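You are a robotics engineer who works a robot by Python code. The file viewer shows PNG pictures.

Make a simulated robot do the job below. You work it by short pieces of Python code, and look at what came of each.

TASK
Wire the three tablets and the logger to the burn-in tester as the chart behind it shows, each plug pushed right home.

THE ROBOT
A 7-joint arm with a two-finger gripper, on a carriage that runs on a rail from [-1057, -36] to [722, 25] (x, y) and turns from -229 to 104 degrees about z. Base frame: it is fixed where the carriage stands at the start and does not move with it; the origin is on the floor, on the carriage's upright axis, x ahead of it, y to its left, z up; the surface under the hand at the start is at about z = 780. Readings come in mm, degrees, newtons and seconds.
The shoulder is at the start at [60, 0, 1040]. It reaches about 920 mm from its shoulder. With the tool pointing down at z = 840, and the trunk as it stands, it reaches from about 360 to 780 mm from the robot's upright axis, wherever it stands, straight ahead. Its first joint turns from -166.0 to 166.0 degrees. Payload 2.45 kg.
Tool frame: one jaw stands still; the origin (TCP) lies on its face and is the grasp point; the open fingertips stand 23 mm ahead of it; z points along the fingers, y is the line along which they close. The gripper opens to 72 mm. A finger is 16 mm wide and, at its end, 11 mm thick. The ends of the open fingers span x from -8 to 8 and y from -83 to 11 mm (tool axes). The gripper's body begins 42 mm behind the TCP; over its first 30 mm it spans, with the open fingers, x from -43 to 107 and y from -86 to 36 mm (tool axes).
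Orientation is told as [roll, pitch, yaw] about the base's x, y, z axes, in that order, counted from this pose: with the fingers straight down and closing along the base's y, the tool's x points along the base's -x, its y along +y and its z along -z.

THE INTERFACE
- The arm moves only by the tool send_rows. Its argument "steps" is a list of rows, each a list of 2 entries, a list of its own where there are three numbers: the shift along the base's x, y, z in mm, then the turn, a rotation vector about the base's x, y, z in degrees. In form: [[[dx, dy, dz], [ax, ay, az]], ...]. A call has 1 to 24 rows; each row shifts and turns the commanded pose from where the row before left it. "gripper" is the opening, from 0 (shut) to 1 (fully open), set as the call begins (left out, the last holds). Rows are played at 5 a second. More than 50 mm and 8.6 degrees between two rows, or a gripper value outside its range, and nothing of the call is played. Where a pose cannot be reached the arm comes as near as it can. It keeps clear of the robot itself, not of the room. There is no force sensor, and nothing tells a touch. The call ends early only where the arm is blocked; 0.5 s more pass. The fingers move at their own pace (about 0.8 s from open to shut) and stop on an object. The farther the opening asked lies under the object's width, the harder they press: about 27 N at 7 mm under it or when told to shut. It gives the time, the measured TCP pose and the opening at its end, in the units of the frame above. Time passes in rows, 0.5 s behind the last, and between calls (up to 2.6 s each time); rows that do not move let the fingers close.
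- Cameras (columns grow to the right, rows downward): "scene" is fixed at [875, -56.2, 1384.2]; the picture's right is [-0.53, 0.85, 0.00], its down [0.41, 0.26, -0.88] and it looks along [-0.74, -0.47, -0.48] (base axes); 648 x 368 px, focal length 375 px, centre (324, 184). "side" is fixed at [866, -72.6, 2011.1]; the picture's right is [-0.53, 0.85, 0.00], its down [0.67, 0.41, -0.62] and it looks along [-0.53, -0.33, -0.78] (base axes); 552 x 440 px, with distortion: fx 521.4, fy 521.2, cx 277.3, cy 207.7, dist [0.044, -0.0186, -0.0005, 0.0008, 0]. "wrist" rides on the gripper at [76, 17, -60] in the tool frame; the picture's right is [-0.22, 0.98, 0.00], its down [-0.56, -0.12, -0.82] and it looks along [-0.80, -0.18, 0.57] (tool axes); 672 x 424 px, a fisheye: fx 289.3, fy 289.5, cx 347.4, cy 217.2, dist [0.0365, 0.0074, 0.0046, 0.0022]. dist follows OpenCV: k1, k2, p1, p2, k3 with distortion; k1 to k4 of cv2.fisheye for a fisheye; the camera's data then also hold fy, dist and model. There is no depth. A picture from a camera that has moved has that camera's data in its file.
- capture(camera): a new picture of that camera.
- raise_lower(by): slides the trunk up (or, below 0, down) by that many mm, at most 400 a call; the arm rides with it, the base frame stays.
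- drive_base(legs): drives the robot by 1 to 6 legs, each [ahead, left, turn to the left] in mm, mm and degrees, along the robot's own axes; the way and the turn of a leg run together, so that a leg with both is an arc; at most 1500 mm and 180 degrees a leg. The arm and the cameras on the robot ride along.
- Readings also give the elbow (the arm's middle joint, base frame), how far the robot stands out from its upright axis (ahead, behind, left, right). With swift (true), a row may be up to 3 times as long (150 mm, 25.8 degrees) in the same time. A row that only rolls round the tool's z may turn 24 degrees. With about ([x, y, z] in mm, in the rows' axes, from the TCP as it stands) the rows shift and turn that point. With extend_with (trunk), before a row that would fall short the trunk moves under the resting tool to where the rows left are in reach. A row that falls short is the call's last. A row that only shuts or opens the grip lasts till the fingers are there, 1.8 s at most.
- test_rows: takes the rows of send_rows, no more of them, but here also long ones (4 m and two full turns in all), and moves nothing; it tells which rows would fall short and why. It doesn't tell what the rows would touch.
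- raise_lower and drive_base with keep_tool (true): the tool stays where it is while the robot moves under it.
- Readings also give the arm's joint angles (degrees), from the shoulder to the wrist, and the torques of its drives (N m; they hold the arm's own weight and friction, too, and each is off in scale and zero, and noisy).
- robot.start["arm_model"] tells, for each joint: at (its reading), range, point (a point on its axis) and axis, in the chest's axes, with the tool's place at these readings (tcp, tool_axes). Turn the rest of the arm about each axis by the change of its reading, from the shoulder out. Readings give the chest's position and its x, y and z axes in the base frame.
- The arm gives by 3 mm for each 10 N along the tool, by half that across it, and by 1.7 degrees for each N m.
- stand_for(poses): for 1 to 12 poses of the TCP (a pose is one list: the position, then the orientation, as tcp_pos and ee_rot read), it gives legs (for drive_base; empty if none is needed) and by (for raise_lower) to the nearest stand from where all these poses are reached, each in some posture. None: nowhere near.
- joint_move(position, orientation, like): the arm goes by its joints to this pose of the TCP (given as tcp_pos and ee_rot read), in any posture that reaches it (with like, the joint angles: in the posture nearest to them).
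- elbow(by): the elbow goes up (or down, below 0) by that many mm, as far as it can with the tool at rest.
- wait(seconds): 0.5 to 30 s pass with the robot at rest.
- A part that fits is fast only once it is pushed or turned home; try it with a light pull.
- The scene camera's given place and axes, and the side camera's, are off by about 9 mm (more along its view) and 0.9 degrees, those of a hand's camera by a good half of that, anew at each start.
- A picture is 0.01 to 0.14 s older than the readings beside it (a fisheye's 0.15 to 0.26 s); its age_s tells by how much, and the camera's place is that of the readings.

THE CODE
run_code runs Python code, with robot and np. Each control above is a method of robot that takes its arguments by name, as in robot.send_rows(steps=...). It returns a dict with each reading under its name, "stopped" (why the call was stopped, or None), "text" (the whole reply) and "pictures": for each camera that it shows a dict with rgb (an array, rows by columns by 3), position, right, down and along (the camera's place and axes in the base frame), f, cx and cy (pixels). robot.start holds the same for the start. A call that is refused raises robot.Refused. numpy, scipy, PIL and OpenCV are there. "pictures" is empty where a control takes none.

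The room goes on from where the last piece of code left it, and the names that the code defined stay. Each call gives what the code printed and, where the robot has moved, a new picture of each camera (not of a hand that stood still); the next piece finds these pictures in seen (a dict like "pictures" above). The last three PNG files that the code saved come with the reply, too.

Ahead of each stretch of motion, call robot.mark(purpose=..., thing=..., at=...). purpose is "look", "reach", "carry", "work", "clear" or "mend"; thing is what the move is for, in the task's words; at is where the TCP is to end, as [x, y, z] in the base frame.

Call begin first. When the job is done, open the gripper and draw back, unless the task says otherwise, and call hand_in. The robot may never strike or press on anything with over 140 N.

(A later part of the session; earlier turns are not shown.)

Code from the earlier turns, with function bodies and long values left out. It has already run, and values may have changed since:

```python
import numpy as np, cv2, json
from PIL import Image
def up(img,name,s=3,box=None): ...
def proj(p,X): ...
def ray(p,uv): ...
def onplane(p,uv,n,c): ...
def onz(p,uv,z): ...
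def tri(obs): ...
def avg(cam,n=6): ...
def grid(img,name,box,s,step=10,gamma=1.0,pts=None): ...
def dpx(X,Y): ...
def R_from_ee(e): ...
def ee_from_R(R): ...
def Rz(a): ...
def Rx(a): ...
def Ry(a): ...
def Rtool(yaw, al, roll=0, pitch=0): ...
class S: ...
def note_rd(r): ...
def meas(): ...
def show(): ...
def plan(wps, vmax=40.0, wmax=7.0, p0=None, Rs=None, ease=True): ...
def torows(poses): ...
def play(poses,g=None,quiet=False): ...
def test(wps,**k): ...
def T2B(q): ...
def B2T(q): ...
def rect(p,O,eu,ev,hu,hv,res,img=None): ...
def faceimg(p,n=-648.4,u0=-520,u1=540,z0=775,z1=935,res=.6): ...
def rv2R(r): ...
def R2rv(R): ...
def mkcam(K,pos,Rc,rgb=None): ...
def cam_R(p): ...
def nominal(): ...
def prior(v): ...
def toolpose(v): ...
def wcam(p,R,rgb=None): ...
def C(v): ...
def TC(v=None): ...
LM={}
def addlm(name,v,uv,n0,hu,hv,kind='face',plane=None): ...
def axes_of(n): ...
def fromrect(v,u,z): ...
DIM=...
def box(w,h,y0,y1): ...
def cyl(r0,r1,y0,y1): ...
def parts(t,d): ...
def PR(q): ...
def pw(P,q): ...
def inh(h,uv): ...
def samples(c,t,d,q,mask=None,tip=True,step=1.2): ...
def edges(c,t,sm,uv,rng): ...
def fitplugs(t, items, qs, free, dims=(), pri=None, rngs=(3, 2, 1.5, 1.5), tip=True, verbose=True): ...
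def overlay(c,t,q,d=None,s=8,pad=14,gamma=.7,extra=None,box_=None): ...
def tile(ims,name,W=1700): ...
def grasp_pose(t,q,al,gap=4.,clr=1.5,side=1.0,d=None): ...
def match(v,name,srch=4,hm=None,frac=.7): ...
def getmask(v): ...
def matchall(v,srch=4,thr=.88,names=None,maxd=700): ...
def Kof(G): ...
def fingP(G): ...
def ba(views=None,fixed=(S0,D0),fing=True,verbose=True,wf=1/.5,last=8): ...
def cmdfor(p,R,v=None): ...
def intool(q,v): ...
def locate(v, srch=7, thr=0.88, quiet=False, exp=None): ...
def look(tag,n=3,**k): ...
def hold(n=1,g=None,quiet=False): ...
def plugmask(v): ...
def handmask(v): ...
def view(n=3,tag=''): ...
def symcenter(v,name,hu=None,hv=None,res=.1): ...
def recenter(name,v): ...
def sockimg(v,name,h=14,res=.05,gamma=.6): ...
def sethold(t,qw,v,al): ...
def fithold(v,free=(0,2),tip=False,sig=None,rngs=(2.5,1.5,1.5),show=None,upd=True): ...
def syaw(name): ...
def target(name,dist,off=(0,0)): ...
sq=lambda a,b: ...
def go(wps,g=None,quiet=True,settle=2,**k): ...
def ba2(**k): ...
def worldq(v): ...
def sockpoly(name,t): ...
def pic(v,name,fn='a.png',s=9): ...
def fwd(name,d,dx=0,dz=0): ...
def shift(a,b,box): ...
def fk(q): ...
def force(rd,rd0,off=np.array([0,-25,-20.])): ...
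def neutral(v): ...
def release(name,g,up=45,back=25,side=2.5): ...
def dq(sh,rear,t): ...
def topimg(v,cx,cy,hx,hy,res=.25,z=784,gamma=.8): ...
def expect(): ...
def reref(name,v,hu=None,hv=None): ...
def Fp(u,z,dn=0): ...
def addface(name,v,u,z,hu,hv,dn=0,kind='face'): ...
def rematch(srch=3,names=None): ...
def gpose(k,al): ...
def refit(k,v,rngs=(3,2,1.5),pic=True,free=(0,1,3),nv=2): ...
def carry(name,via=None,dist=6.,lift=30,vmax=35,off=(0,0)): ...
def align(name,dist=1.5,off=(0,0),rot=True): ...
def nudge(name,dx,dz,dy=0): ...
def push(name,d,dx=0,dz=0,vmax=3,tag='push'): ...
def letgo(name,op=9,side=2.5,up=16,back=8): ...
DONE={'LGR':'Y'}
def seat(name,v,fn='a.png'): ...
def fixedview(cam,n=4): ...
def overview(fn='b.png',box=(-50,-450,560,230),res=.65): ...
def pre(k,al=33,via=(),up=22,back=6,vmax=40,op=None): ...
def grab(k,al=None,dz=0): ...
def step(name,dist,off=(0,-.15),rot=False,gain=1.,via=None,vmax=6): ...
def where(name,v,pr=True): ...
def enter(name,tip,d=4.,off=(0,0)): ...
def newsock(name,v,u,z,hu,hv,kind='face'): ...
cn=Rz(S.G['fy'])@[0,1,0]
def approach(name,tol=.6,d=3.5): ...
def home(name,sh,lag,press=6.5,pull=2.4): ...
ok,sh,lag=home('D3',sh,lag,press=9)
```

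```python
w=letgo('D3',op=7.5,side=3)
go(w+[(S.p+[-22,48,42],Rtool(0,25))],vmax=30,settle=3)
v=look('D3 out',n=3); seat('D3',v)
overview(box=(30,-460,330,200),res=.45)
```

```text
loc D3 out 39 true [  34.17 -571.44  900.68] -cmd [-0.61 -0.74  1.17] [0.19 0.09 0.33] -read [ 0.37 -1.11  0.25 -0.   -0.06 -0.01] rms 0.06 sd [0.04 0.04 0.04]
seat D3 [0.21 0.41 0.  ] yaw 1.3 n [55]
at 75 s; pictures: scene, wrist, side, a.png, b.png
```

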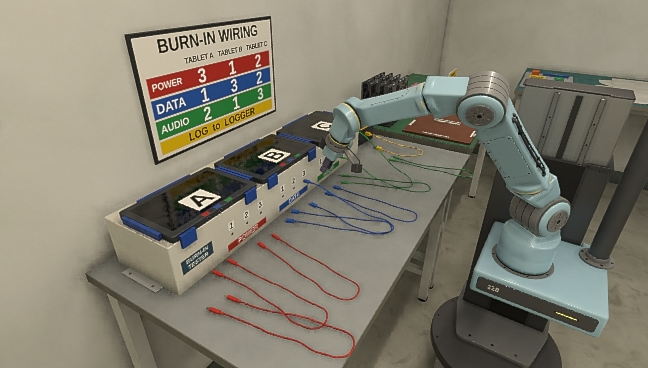

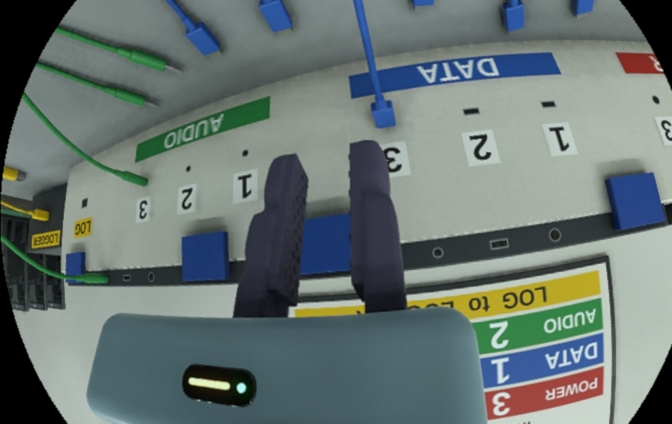

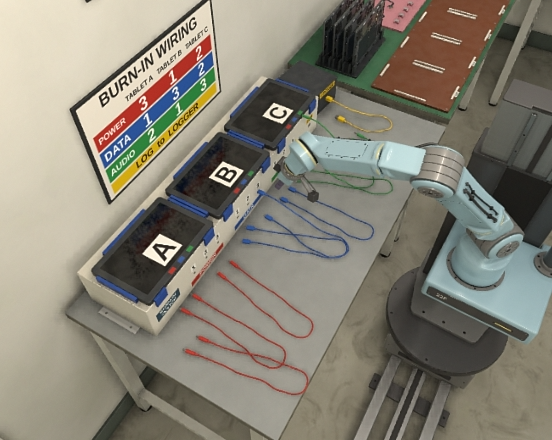

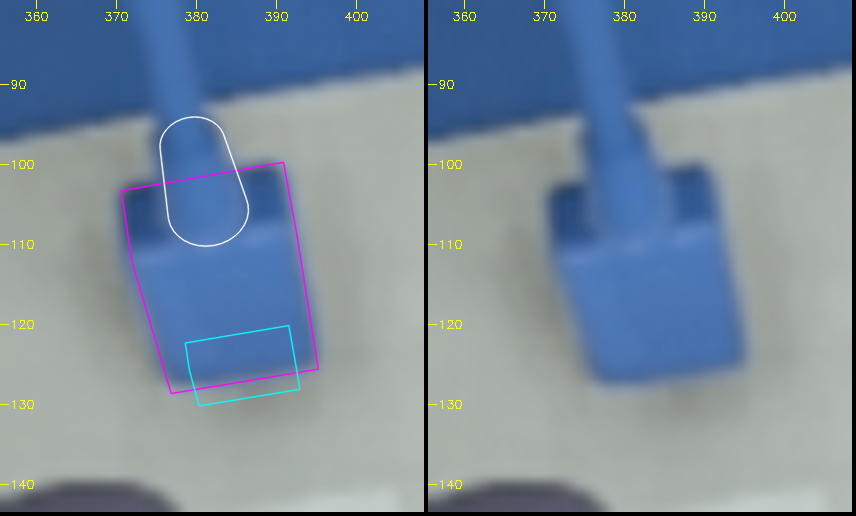

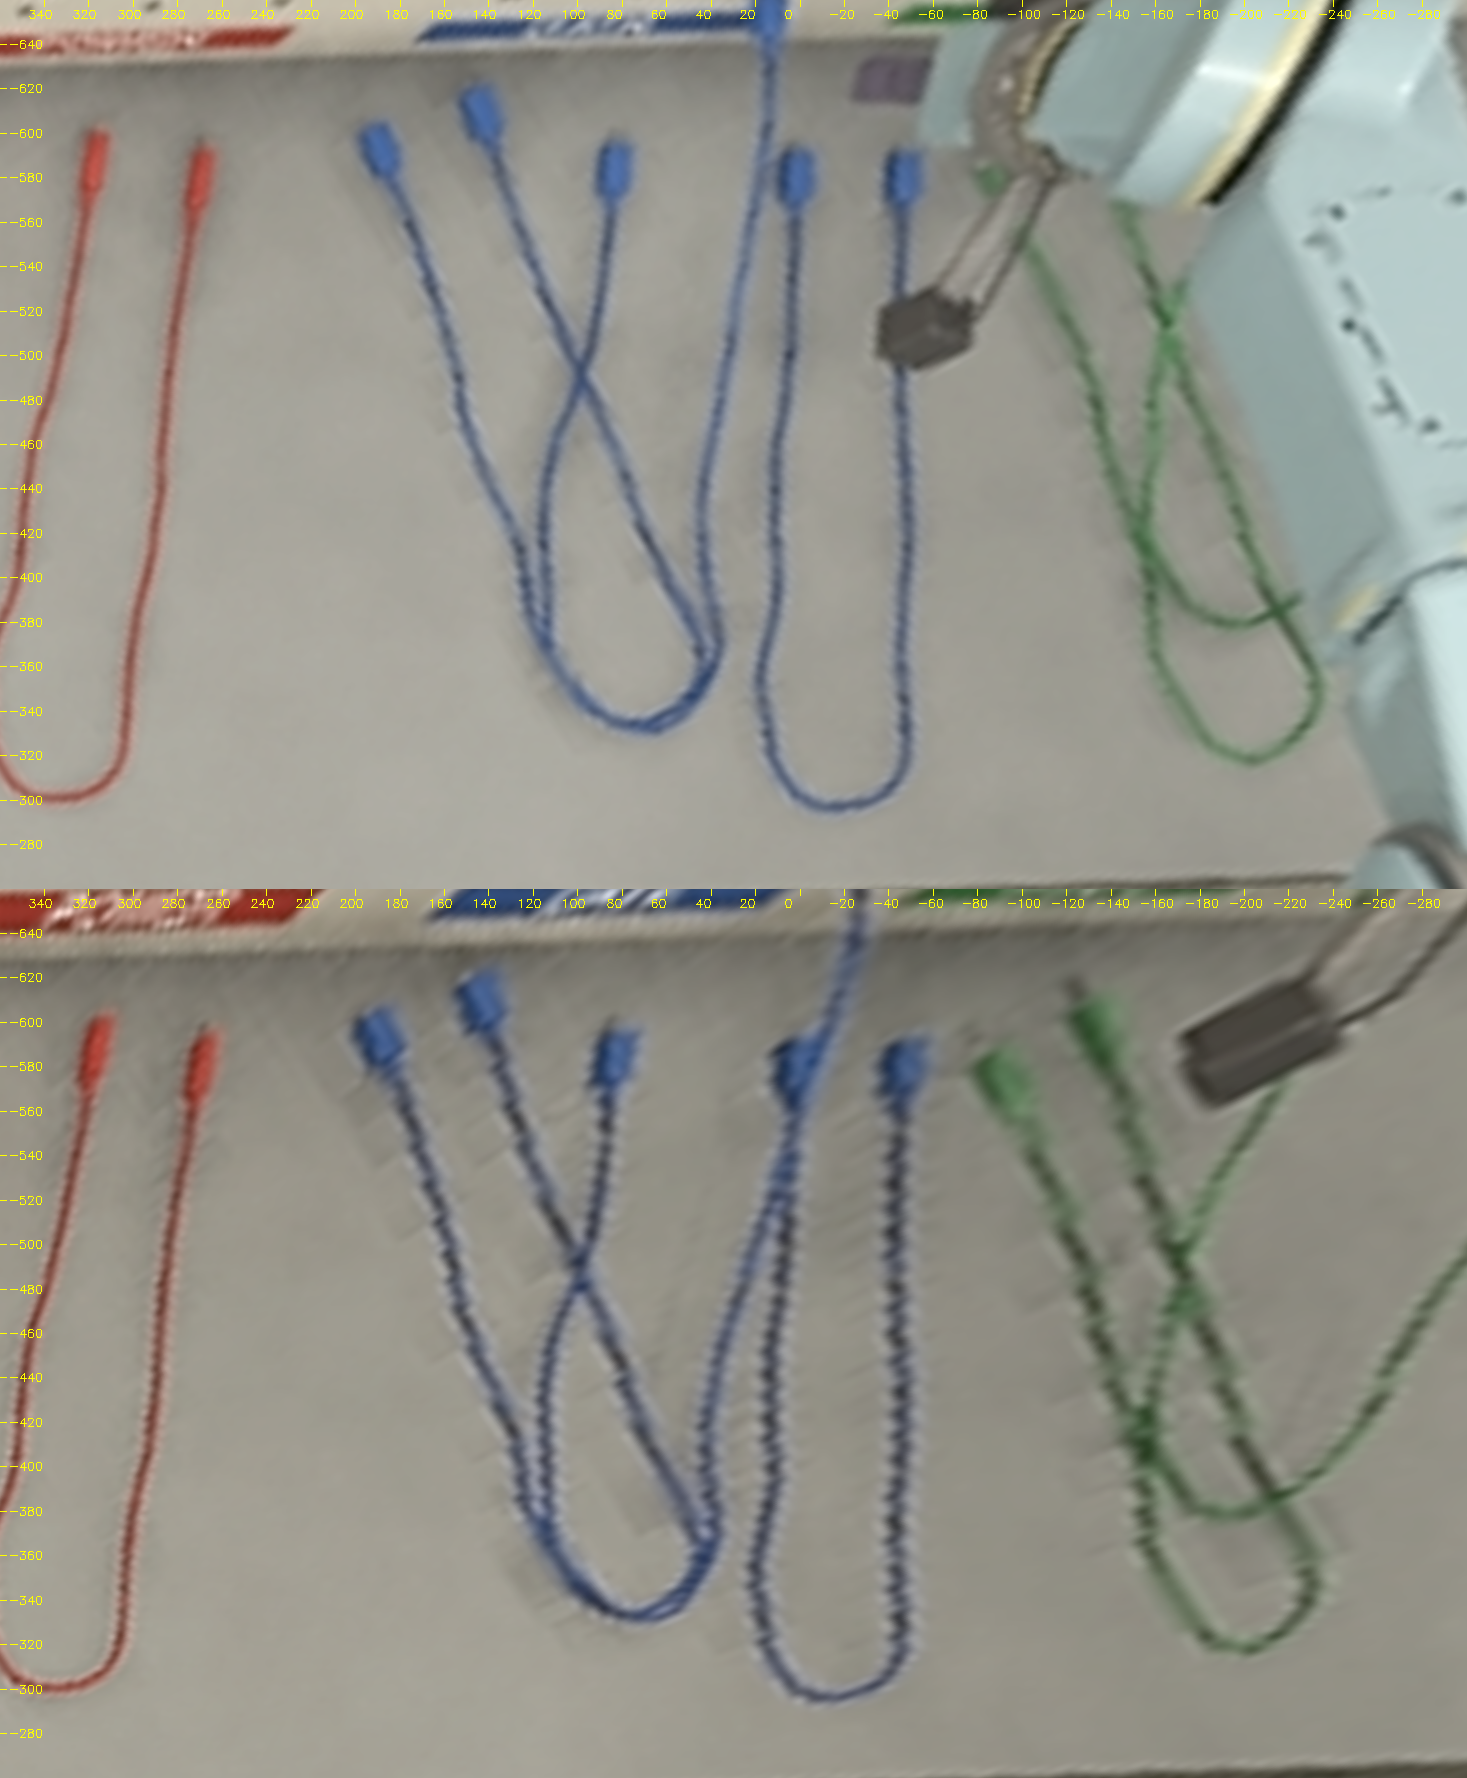

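```python
newsock('Bg',v,47.4,918.1,6,5.5,'tab')
for k in('Bb','Br','D2','D1'): reref(k,v); print(recenter(k,v))
for k in('dD2','dD1','cA','cD','cA2','tD','bD+'): reref(k,v)
addlm('cP',v,(585,410),S.G['cn'],40,20,'chart',cn); addlm('cP3',v,(495,402),S.G['cn'],24,22,'chart',cn); addlm('cD1',v,(498,370),S.G['cn'],24,22,'chart',cn)
def tidy():
    keep=[u for u in S.views if not(u['tag'].startswith('*') or u['tag'].endswith((' shut',' 5',' n',' 5.5'))) or any(L['ref'] is u for L in LM.values()) or u is S.views[-1]]
    S.views[:]=keep
tidy(); rematch(2,names=['Bg','Bb','Br','D2','D1','dD2','dD1','cA','cD','cA2','tD','bD+','cP','cP3','cD1']); ba2(last=2)
S.thing='blue data plug for DATA 1'
v=pre('b2',via=[(np.array([120,-565,880.]),Rtool(12,30))])
```

```text
Bg [ 0.   -0.07]
[-0. -0.]
[0.01 0.01]
[-0.01 -0.  ]
[-0. -0.]
22 D3 1.5 23 d [0.7  0.34 0.02 0.03 0.   0.01] rms 0.03 max 0.07
23 D3 out 43 d [ 0.04 -0.79  0.26  0.03 -0.05 -0.03] rms 0.04 max 0.16
cost 168.2 X [ 75.94  14.84 -59.73] [-0.36 -0.02 -0.09] sd [0.29 0.19 0.41 0.06 0.08 0.07]
{'fy': (1.97, 0.06), 'fn': (-642.6, 0.51), 'tabn': (-643.54, 0.53), 'ly': (-4.98, 0.24), 'ln': (-709.19, 1.61), 'cn': (-893.05, 0.62), 'zs': (835.12, 0.32), 'zt': (918.06, 0.31), 'ztop': (926.15, 0.33), 'zb': (-31.6, 0.31), 'hx': (7.36, 0.1), 'py': (0.85, 0.12), 'zf': (22.76, 0.2), 'df': (-0.0, 0.0), 'dcx': (0.0, 0.0), 'dcy': (0.0, 0.0), 'dk': (-0.0, 0.0)}
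loc b2 pre 13 true [ 143.85 -591.35  826.33] -cmd [-0.93 -1.    0.36] [0.35 0.16 0.34] -read [ 0.   -0.52 -0.65  0.1   0.01 -0.  ] rms 0.1 sd [0.06 0.04 0.09]
fit [(45, 0.09), (78, 0.15)] [[146.26, -619.2, 783.6, 19.24, 0.0, 0.0]] {}
  moved [-0.27  0.5   0.    0.29  0.    0.  ]
at 77 s; pictures: scene, wrist, side, a.png
```

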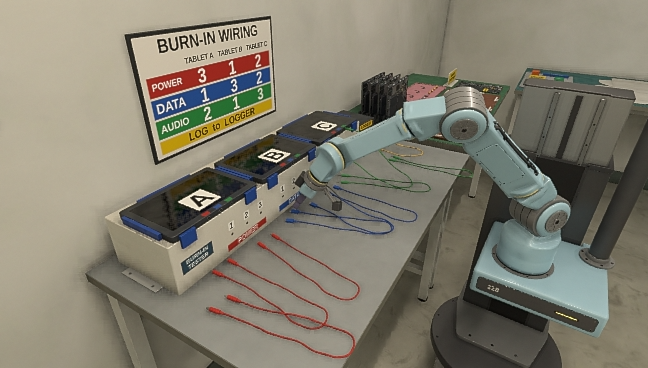

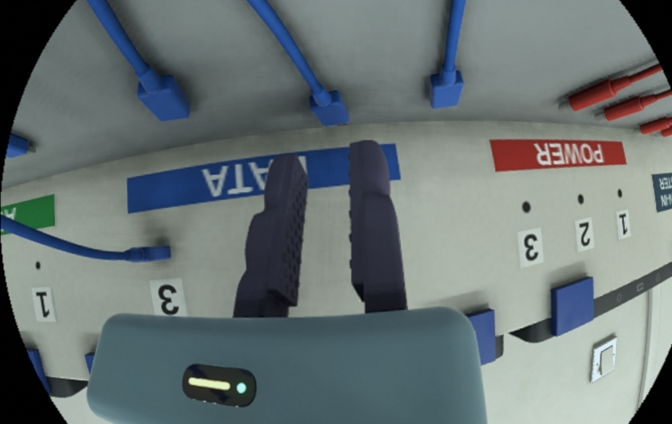

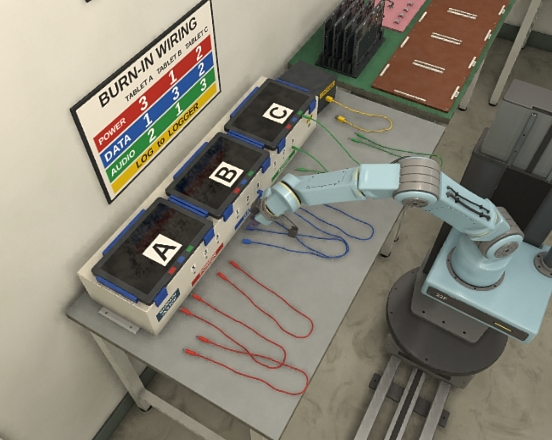

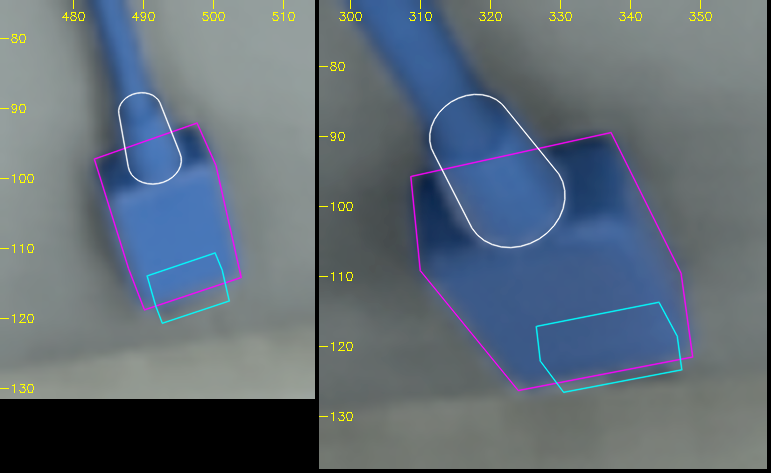

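```python
print(onplane(TC(),[(250,318),(350,313),(130,314)],[0,0,1],-42).round(1))
def handpts(w=20):
    P=[]
    def bx(x0,x1,y0,y1,z0,z1):
        for x in np.linspace(x0,x1,max(2,int((x1-x0)/3))):
            for y in np.linspace(y0,y1,max(2,int((y1-y0)/3))):
                for z in np.linspace(z0,z1,max(2,int((z1-z0)/3))): P.append((x,y,z))
    bx(-24,24,-86,36,-78,-42); bx(-43,-20,-30,14,-78,-42); bx(-8,8,0,11,0,23); bx(-8,8,0,14,-42,0); bx(-8,8,-w-11,-w,0,23); bx(-8,8,-w-14,-w,-42,0)
    return np.array(P)
HP=handpts()
def clear(p,R,w=None):
    X=p+(HP if w is None else handpts(w))@R.T; out={}
    for k,t in DONE.items():
        d=DIM[t]; Y=(X-LM[k]['X'])@Rz(syaw(k)); e=np.c_[np.maximum(abs(Y[:,0])-d['w']/2,0),np.maximum(Y[:,1]-d['L']-d['Lb'],0),np.maximum(abs(Y[:,2])-d.get('h',d['w'])/2,0)]
        m=np.linalg.norm(e,axis=1).min()
        if m<30: out[k]=round(float(m),1)
    Y=X@Rz(S.G['fy']); low=Y[:,2]<927
    out['face']=round(float((Y[low,1]-S.G['fn']).min()),1) if low.any() else None
    return out
print(clear(*gpose('b2',33)))
```

```text
[[ 14.5 -23.2 -42. ]
 [ 15.8   2.1 -42. ]
 [ 13.6 -71.4 -42. ]]
{'D3': 7.7, 'face': 14.4}
at 77 s; pictures: none, as the robot has not moved
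```

```python
def setgrip(v,wimg=.6,sig=(1,.3,1,1,3,1)):
    q=fithold(v,free=(0,2,4),sig=list(sig),upd=False); q0=S.q0; h=S.held
    h['q']=np.array([q[0],q0[1],wimg*q[2]+(1-wimg)*q0[2],0,wimg*q[4]+(1-wimg)*q0[4],0]); v['held']=dict(h)
    if abs(q[2]-q0[2])>.8 or abs(q[4]-q0[4])>2: h['q']=q; print('  plug moved in grip')
    print('  grip',h['q'].round(2))
e=grab('b2')
if e[2]<1.2 and 9.5<S.rd['grip_width']<13:
    S.tmouth=S.rd['time_s']+.1
    v=carry('D1',dist=9,via=[(S.p+[0,6,22],S.R),(S.p+[12,5,48],Rtool(5,33))]); setgrip(v); where('D1',v); pic(v,'D1',s=10)
```

```text
t 79.1 tcp [ 145.5 -595.7  805.8] dev [-0.83 -0.76  1.01] [0.37 0.08 0.06] w 11.4 stop None q [42.8, 42.7, -29.2, 88.6, 29.1, 26.3, -24.7] tq [-1.22, -20.09, -4.8, -7.13, 0.0, -0.6, -0.12]
  tcp-goal [-0.31 -0.54  0.13] n 10
held [ -5.65 -21.77 -21.62   0.    -0.11   0.  ] [ 0.29 -0.11  0.11]
fit [(51, 0.16)] [[-5.77, -21.77, -21.41, 0.0, -1.15, 0.0]] {}
t 80.8 tcp [ 163.1 -600.   856.6] dev [-1.54 -1.41  0.36] [0.08 0.01 0.43] w 11.4 stop None q [29.6, 48.0, -50.3, 79.7, 22.6, 42.5, -4.3] tq [-1.34, -20.98, -6.85, -7.39, -0.13, -0.7, -0.09]
loc D1 9 18 true [ 162.93 -599.72  857.32] -cmd [-1.71 -1.12  1.08] [0.34 0.05 0.49] -read [-0.27  0.23  0.14  0.18  0.07 -0.02] rms 0.08 sd [0.04 0.06 0.07]
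fit [(51, 0.18)] [[-5.81, -21.77, -21.37, 0.0, -1.27, 0.0]] {}
  grip [ -5.81 -21.77 -21.47   0.    -0.81   0.  ]
   tip [-0.64  9.41  0.9 ] shoulder [-0.69 15.81  0.81] yaw,pitch,roll [ 0.44 -0.85  0.11]
at 81 s; pictures: scene, wrist, side, a.png
```

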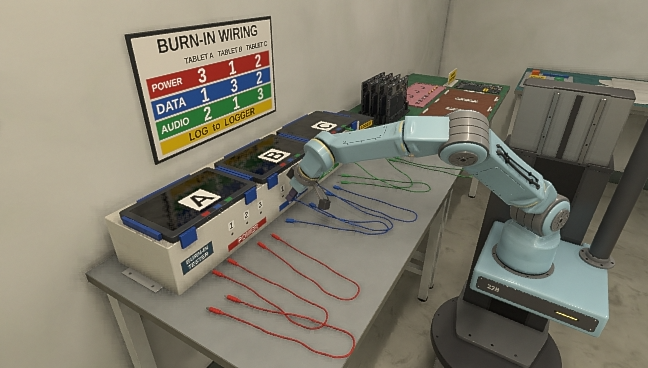

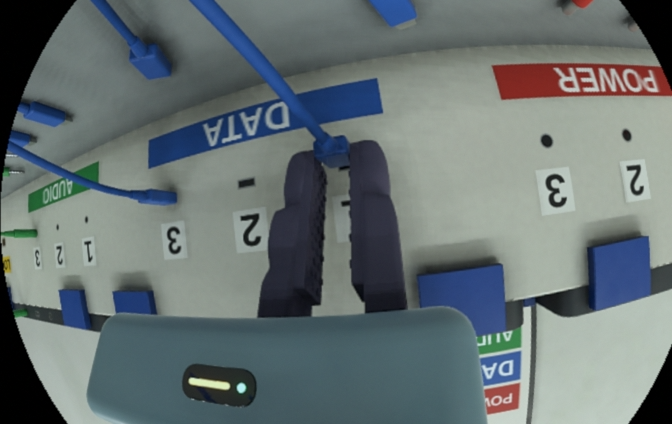

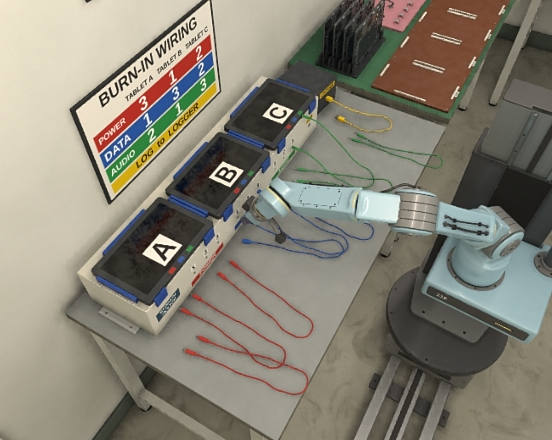

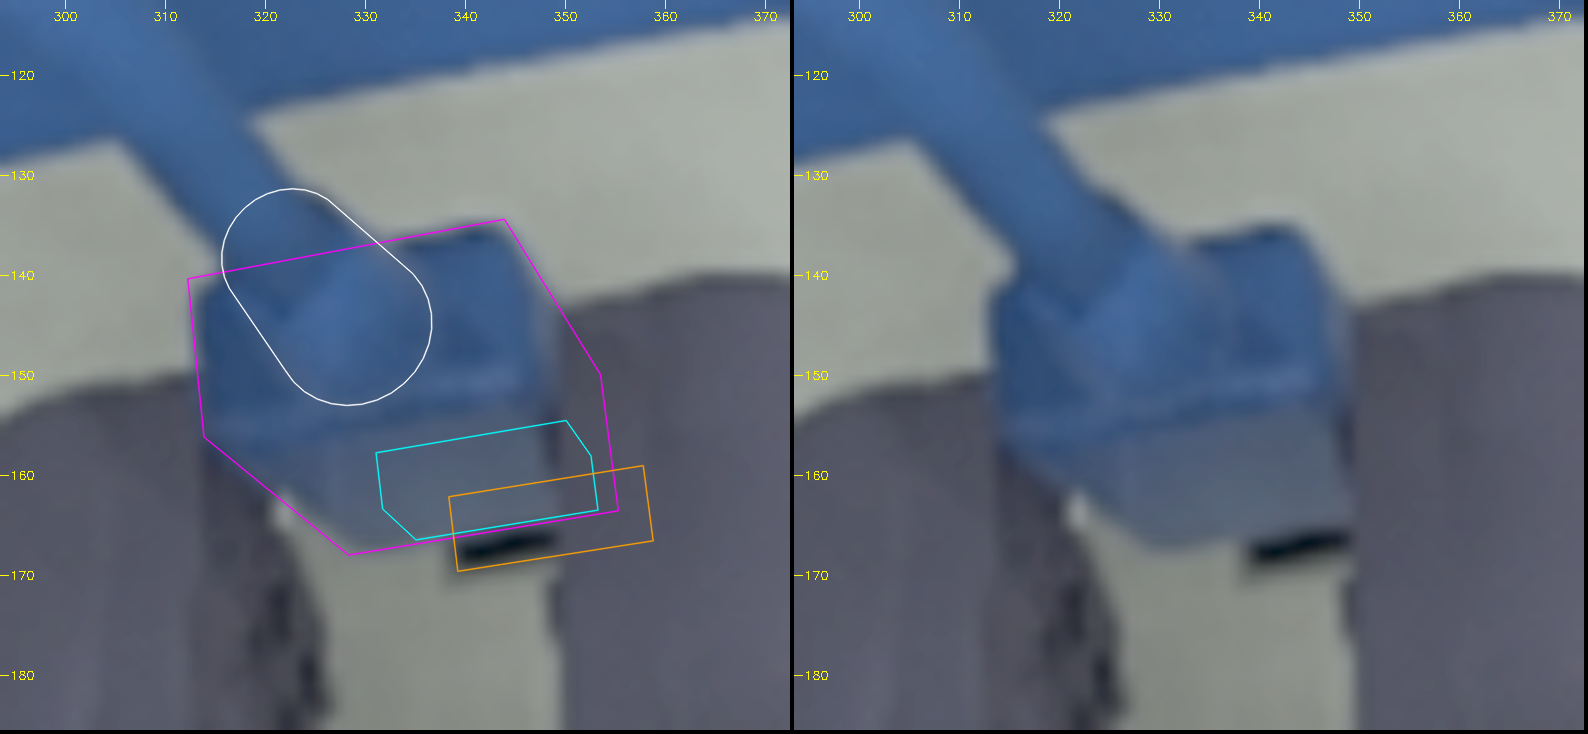

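```python
AIM=dict(B=(.1,.15),G=(0,-.1),R=(0,0),Y=(0,0))
def approach(name,tol=.9,d=None,first=5.):
    t=S.held['t']; off=AIM[t]; d=d or dict(B=5.5,G=4,R=4.5,Y=5)[t]
    tip,sh,e=step(name,first,off=off,rot=True)
    tip,sh,e=step(name,1.5,off=off)
    pic(S.views[-1],name,s=10)
    if abs(tip[[0,2]]-off).max()>tol: print('off line'); return None
    robot.mark(purpose='work',thing=S.thing,at=fwd(name,sh[1]).round().tolist())
    err=tip[[0,2]]-off; o=np.array(off)+.25*err
    r=enter(name,tip,d,off=o); q=fithold(S.views[-1],free=(0,2,4),sig=[1,.3,1,1,10,1],upd=False); S.qin=q; return r
def plugin(name,press=None,pull=2.1,**k):
    t=S.held['t']; r=approach(name,**k)
    if r is None: return False
    tip,sh,e,lag,F=S.last=r
    if tip[1]>-1.5 or abs(S.qin[2]-S.held['q'][2])>.7: print('not clearly in'); pic(S.views[-1],name,s=10); return False
    ok,sh,lag=S.last=home(name,sh,lag,press=press or dict(B=8.5,G=6.5,R=8,Y=8.5)[t],pull=pull); return ok
ok=plugin('D1')
```

```text
step 5.0 bias [-1.14 -2.23  0.83] n 18 q [30.5, 49.0, -50.2, 77.6, 22.1, 44.6, -4.1]
   tip [ 0.63  3.83 -0.04] shoulder [ 0.63 10.23 -0.06] yaw,pitch,roll [-0.05 -0.13 -0.06]
step 1.5 bias [-1.19 -1.82  0.85] n 18 q [30.9, 49.1, -50.1, 77.1, 22.0, 44.9, -4.2]
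   tip [0.08 1.92 0.17] shoulder [0.09 8.32 0.15] yaw,pitch,roll [-0.04 -0.12 -0.07]
in lag [-0.32  3.71  0.17] F [ 0.8 -7.2 -1.6]
   tip [-0.27 -1.69  0.2 ] shoulder [-0.25  4.71  0.21] yaw,pitch,roll [-0.13  0.14 -0.06]
fit [(51, 0.11)] [[-5.8, -21.77, -21.37, 0.0, -1.28, 0.0]] {}
home lag [0.11 7.92 0.43] F [  4.5 -18.9  -1.5] w 11.4
   tip [ 0.2  -6.72  0.09] shoulder [ 0.25 -0.32  0.17] yaw,pitch,roll [-0.46  0.73  0.08]
   tab res {}
fit [(51, 0.09)] [[-5.87, -21.77, -21.38, 0.0, -1.28, 0.0]] {}
pull lag [-0.16 -1.41 -0.14] F [ 0.1  9.  -1.4] w 11.4
   tip [ 0.19 -6.6   0.18] shoulder [ 0.19 -0.2   0.1 ] yaw,pitch,roll [ 0.03 -0.67  0.  ]
HOLDS
at 86 s; pictures: scene, wrist, side, a.png
```

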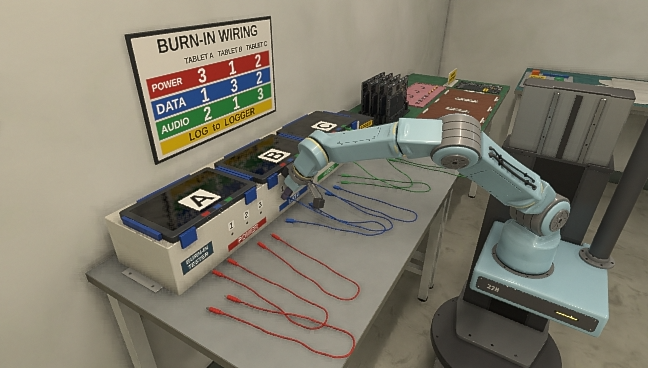

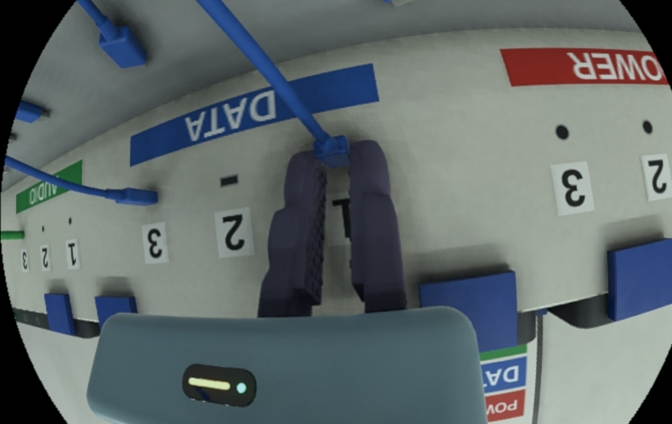

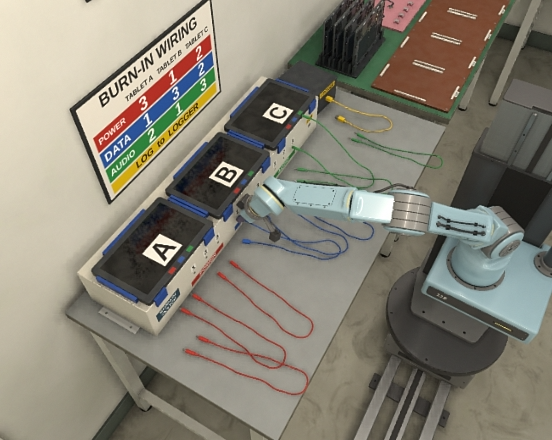

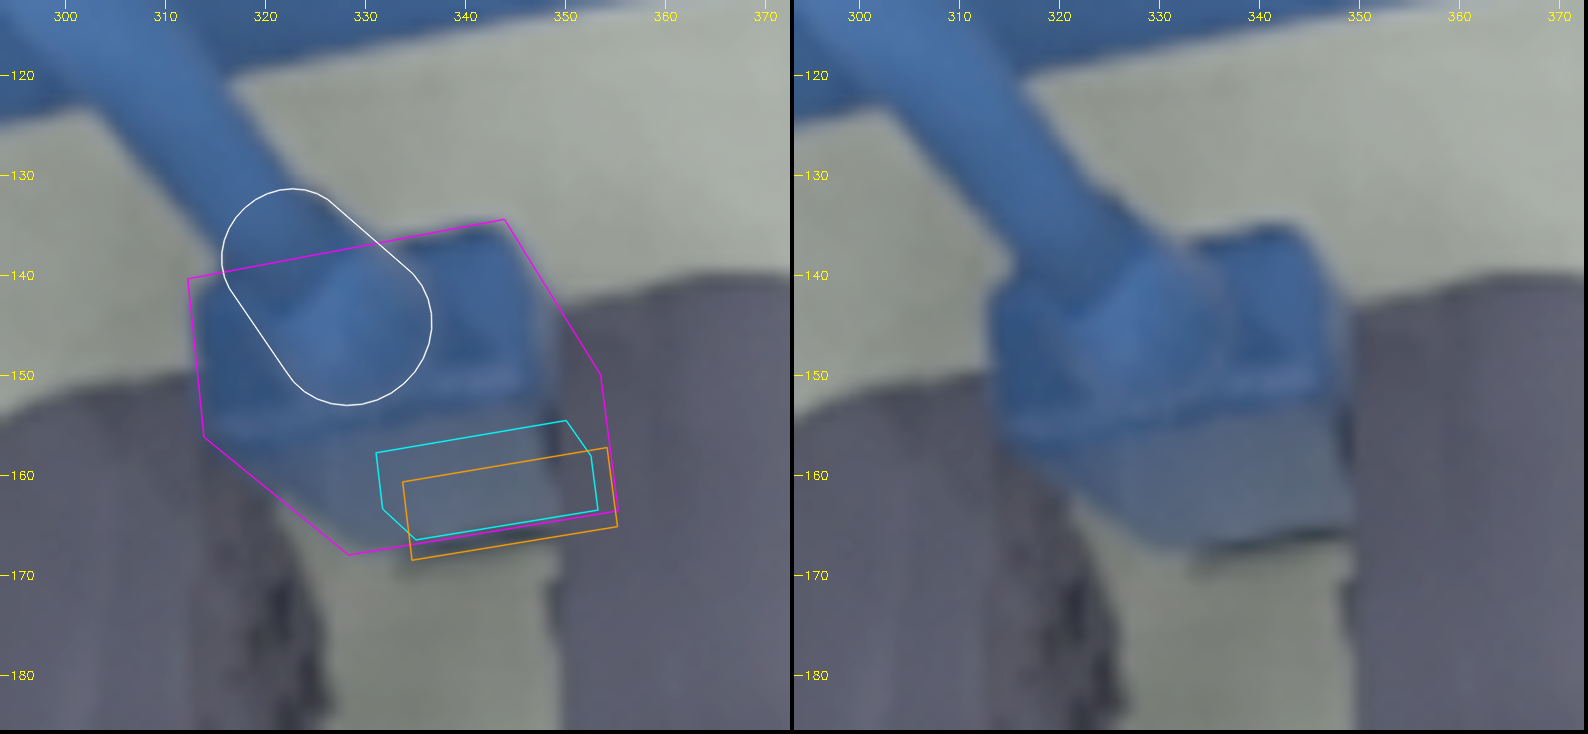

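```python
w=letgo('D1',op=7.5,side=3)
go(w+[(S.p+[-22,45,45],Rtool(1,27))],vmax=30,settle=3)
v=look('D1 out',n=3); ims=seat('D1',v,None); tile(list(ims),'b.png'); vD1=v
S.thing='blue data plug for DATA 2'
print(clear(*gpose('b5',33)))
v=pre('b5',via=[(np.array([30,-555,885.]),Rtool(0,31))])
```

```text
loc D1 out 30 true [ 144.38 -571.73  899.75] -cmd [-1.54 -3.03 -1.24] [ 0.21 -0.23  0.17] -read [-0.32  0.02 -0.32  0.06 -0.03  0.01] rms 0.12 sd [0.05 0.05 0.05]
seat D1 [0.26 0.42 0.  ] yaw 0.2 n [57]
{'face': 53.3}
loc b5 pre 30 true [   7.65 -563.42  827.75] -cmd [-2.02 -2.86 -0.63] [0.22 0.11 0.4 ] -read [ 1.05 -0.14  0.92  0.   -0.01 -0.01] rms 0.05 sd [0.05 0.05 0.04]
fit [(55, 0.19), (78, 0.13)] [[0.56, -591.54, 783.6, -0.93, 0.0, 0.0]] {}
  moved [-0.13  0.13  0.    0.27  0.    0.  ]
at 91 s; pictures: scene, wrist, side, b.png, a.png
```

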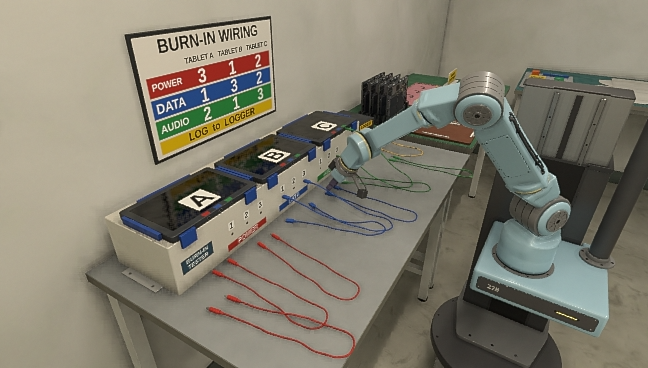

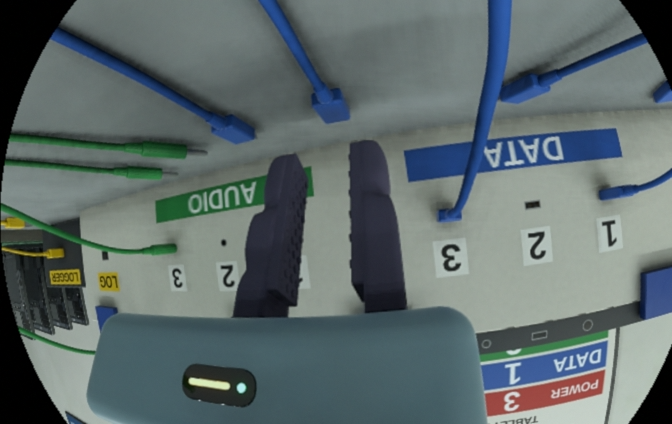

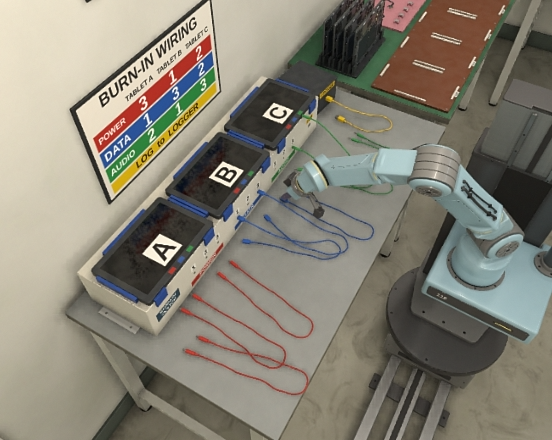

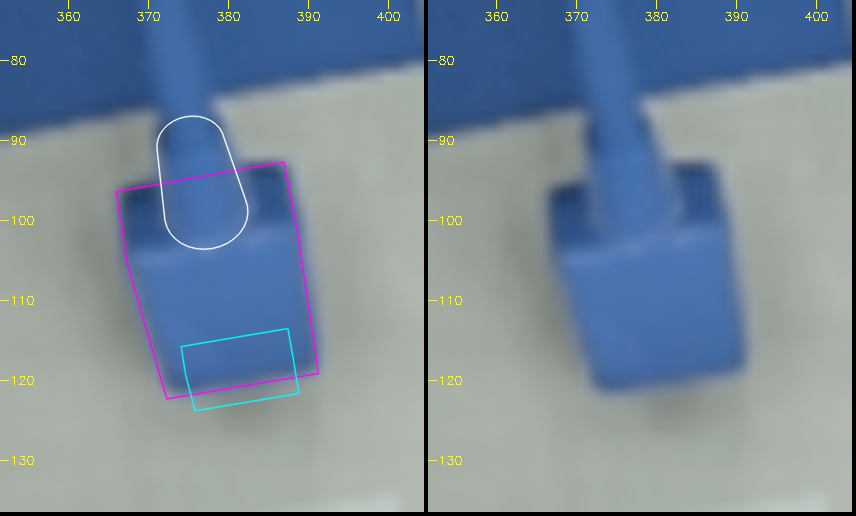

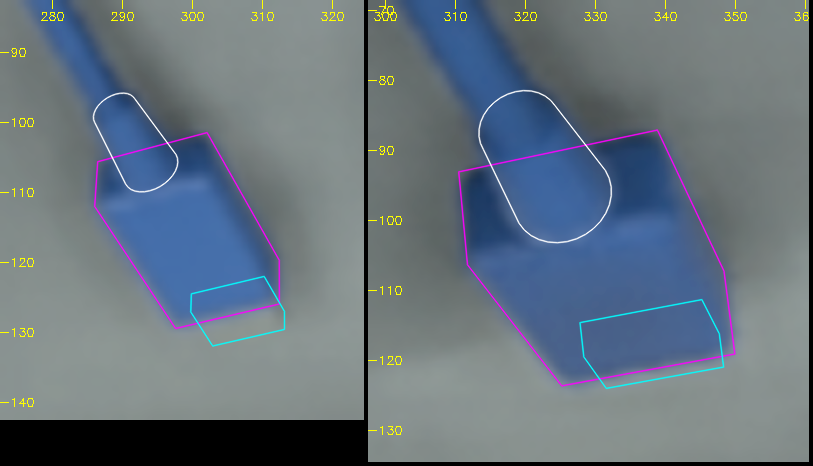

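```python
e=grab('b5')
if e[2]<1.2 and 9.5<S.rd['grip_width']<13:
    S.tmouth=S.rd['time_s']+.1
    p,R=cmdfor(*target('D2',DIM['B']['Lt']+9))
    v=carry('D2',dist=9,via=[(S.p+[0,0,72],S.R),(p+[0,22,20],R),(p+[0,12,0],R)]); setgrip(v); where('D2',v); pic(v,'D2',s=10)
    print(clear(*target('D2',0)))
```

```text
t 92.9 tcp [   7.3 -567.   807.6] dev [-2.48 -0.44  1.82] [ 0.11 -0.05  0.53] w 11.3 stop None q [42.6, 36.4, -38.2, 105.9, 35.4, 17.6, -18.3] tq [-0.67, -17.47, -4.83, -7.18, -0.04, -0.62, 0.0]
  tcp-goal [0.16 1.58 0.22] n 19
held [ -5.65 -23.8  -21.78   0.     0.05   0.  ] [0.02 0.05 0.07]
fit [(46, 0.13)] [[-5.68, -23.8, -21.52, 0.0, -0.35, 0.0]] {}
t 95.0 tcp [ 111.3 -599.3  857.7] dev [ 0.92 -0.62  0.44] [ 0.32 -0.03 -0.04] w 11.3 stop None q [33.0, 43.7, -47.9, 86.5, 24.2, 37.5, -8.4] tq [-1.04, -19.97, -6.59, -6.78, -0.15, -0.64, -0.1]
loc D2 9 20 true [ 110.31 -600.23  856.92] -cmd [-0.07 -1.55 -0.34] [ 0.29 -0.03 -0.02] -read [-0.18  0.1  -0.14 -0.    0.01 -0.01] rms 0.06 sd [0.05 0.04 0.04]
fit [(44, 0.21)] [[-5.66, -23.8, -21.39, 0.0, -0.91, 0.0]] {}
  grip [ -5.66 -23.8  -21.55   0.    -0.53   0.  ]
   tip [1.56 8.76 0.29] shoulder [ 1.61 15.16  0.24] yaw,pitch,roll [-0.4  -0.45 -0.08]
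{'D3': 23.9, 'face': 4.5}
at 95 s; pictures: scene, wrist, side, a.png
```

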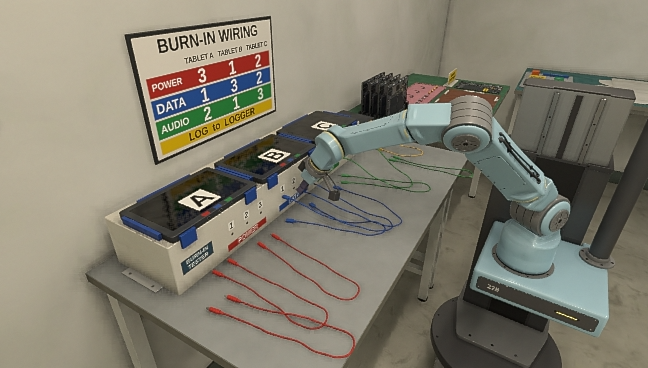

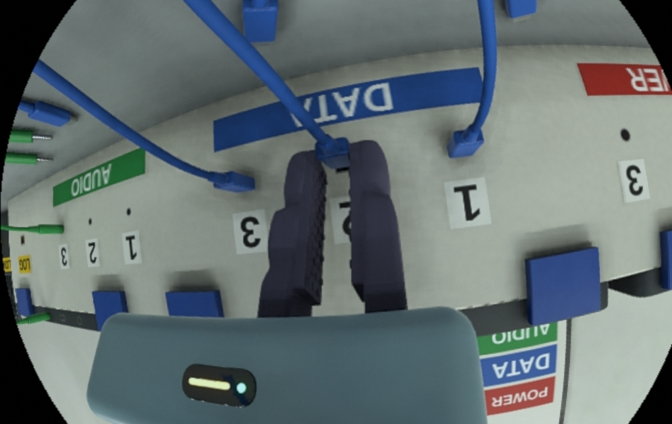

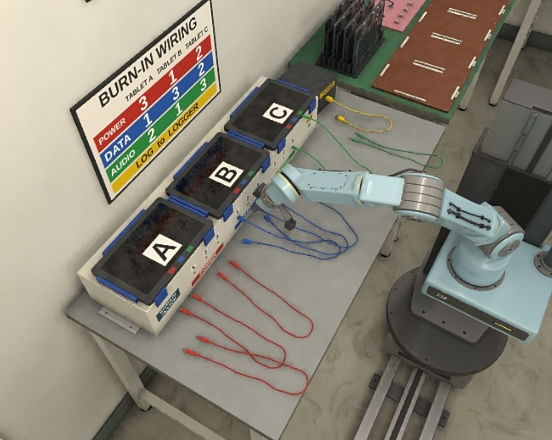

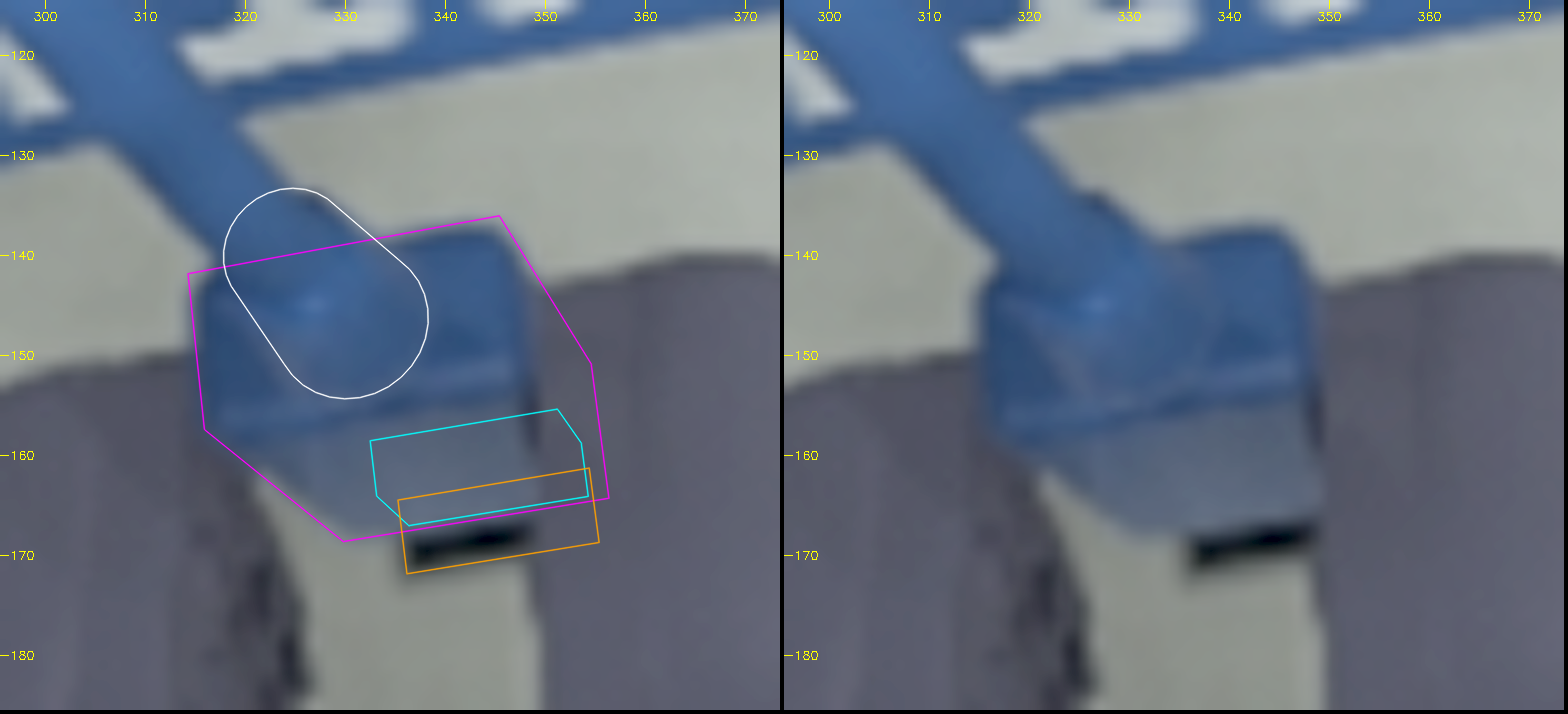

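```python
ok=plugin('D2')
```

```text
step 5.0 bias [-0.69  0.1  -0.36] n 20 q [33.8, 43.8, -47.5, 85.9, 23.7, 38.3, -9.3]
   tip [-0.47  6.66  0.14] shoulder [-0.48 13.06  0.14] yaw,pitch,roll [0.11 0.02 0.18]
step 1.5 bias [-1.27 -0.75  0.37] n 20 q [34.1, 44.7, -48.2, 84.4, 24.6, 39.5, -10.4]
   tip [-0.51  0.68  0.87] shoulder [-0.52  7.08  0.88] yaw,pitch,roll [0.1  0.02 0.16]
in lag [0.59 3.23 0.72] F [ 1.2 -7.6 -0.5]
   tip [ 0.5  -2.13  0.86] shoulder [0.5  4.27 0.9 ] yaw,pitch,roll [0.02 0.38 0.14]
fit [(44, 0.16)] [[-5.73, -23.8, -21.89, 0.0, 0.75, 0.0]] {}
home lag [1.02 7.91 1.12] F [  1.6 -24.   -1.4] w 11.3
   tip [ 0.39 -6.73  0.63] shoulder [ 0.4  -0.33  0.74] yaw,pitch,roll [-0.1   1.01  0.1 ]
   tab res {}
fit [(44, 0.14)] [[-5.78, -23.8, -21.93, 0.0, 0.79, 0.0]] {}
pull lag [ 0.69 -1.41  0.51] F [-2.2  3.8 -1.6] w 11.3
   tip [ 0.34 -6.6   0.72] shoulder [ 0.3  -0.2   0.68] yaw,pitch,roll [ 0.37 -0.34  0.01]
HOLDS
at 101 s; pictures: scene, wrist, side, a.png
```

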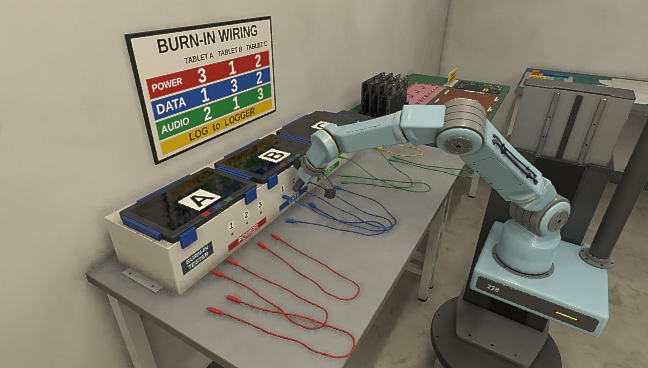

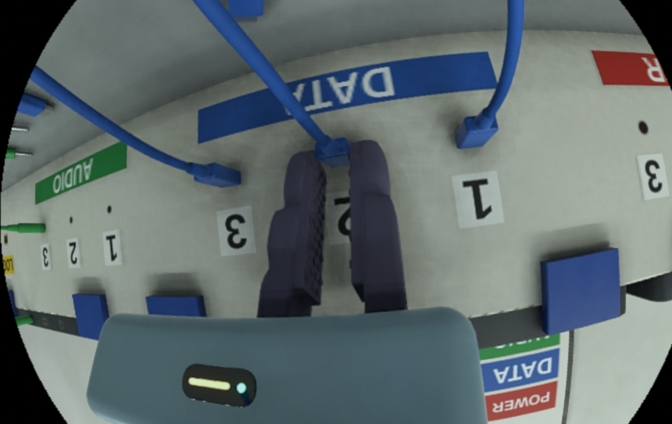

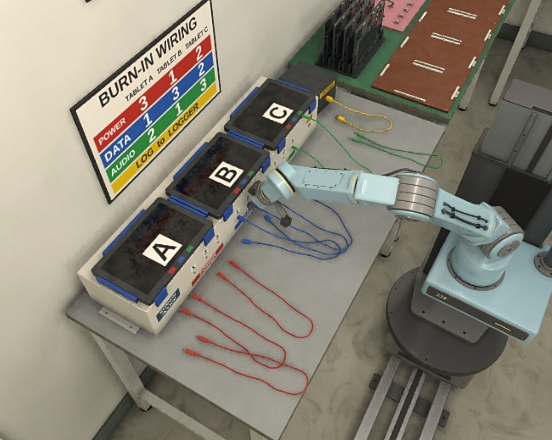

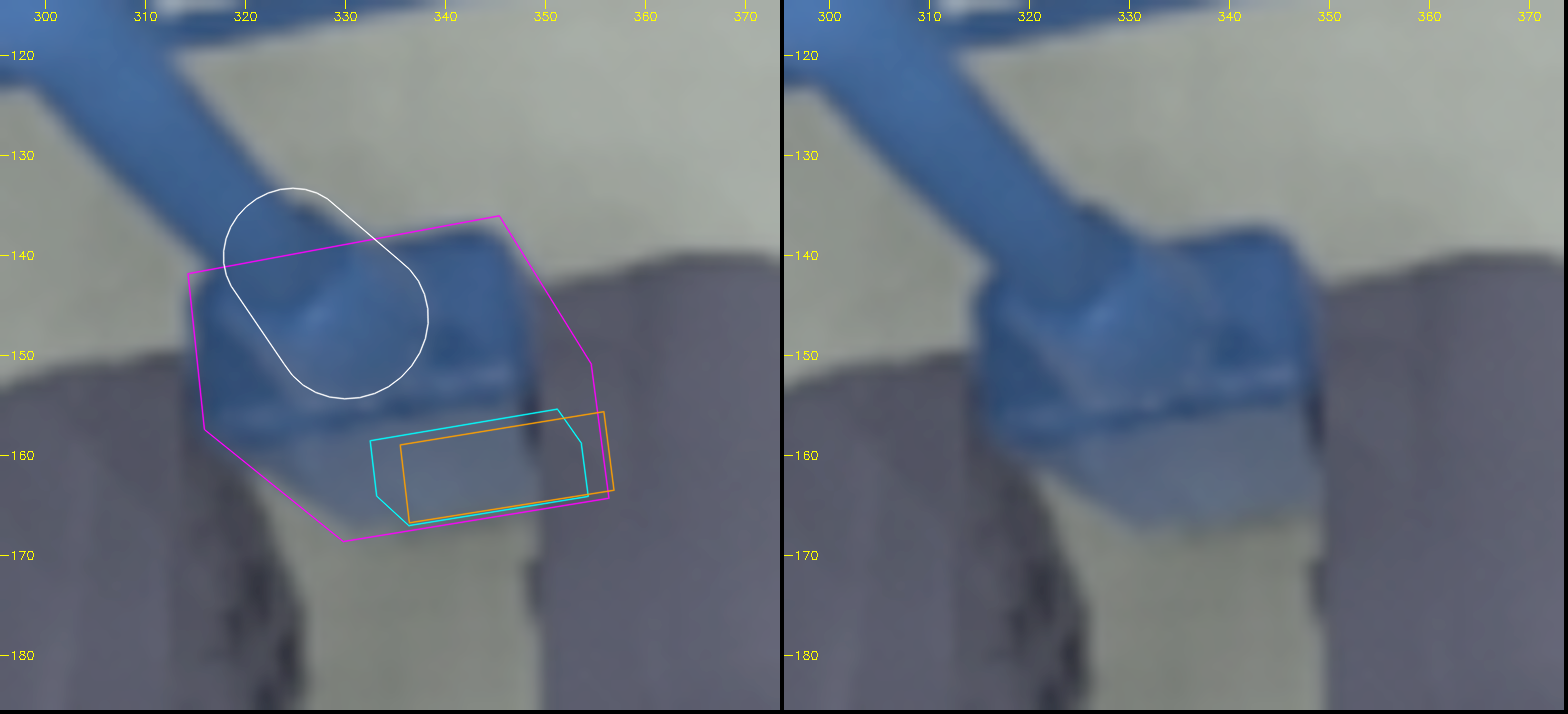

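```python
w=letgo('D2',op=7.5,side=3)
go(w+[(S.p+[-18,75,38],Rtool(-2,22))],vmax=30,settle=3)
v=look('D2 out',n=3); ims=seat('D2',v,None); vD2=v
Image.fromarray(v['rgb']).resize((1680,1060),Image.BICUBIC).save('a.png')
overview(box=(30,-460,330,200),res=.45)
```

```text
loc D2 out 31 true [  91.4  -539.23  894.96] -cmd [-2.52  0.37  0.44] [ 0.15 -0.16  0.36] -read [-0.48  1.11  0.37 -0.19 -0.12  0.05] rms 0.08 sd [0.06 0.05 0.07]
seat D2 [0.17 0.38 0.  ] yaw 0.6 n [26]
at 103 s; pictures: scene, wrist, side, a.png, b.png
```

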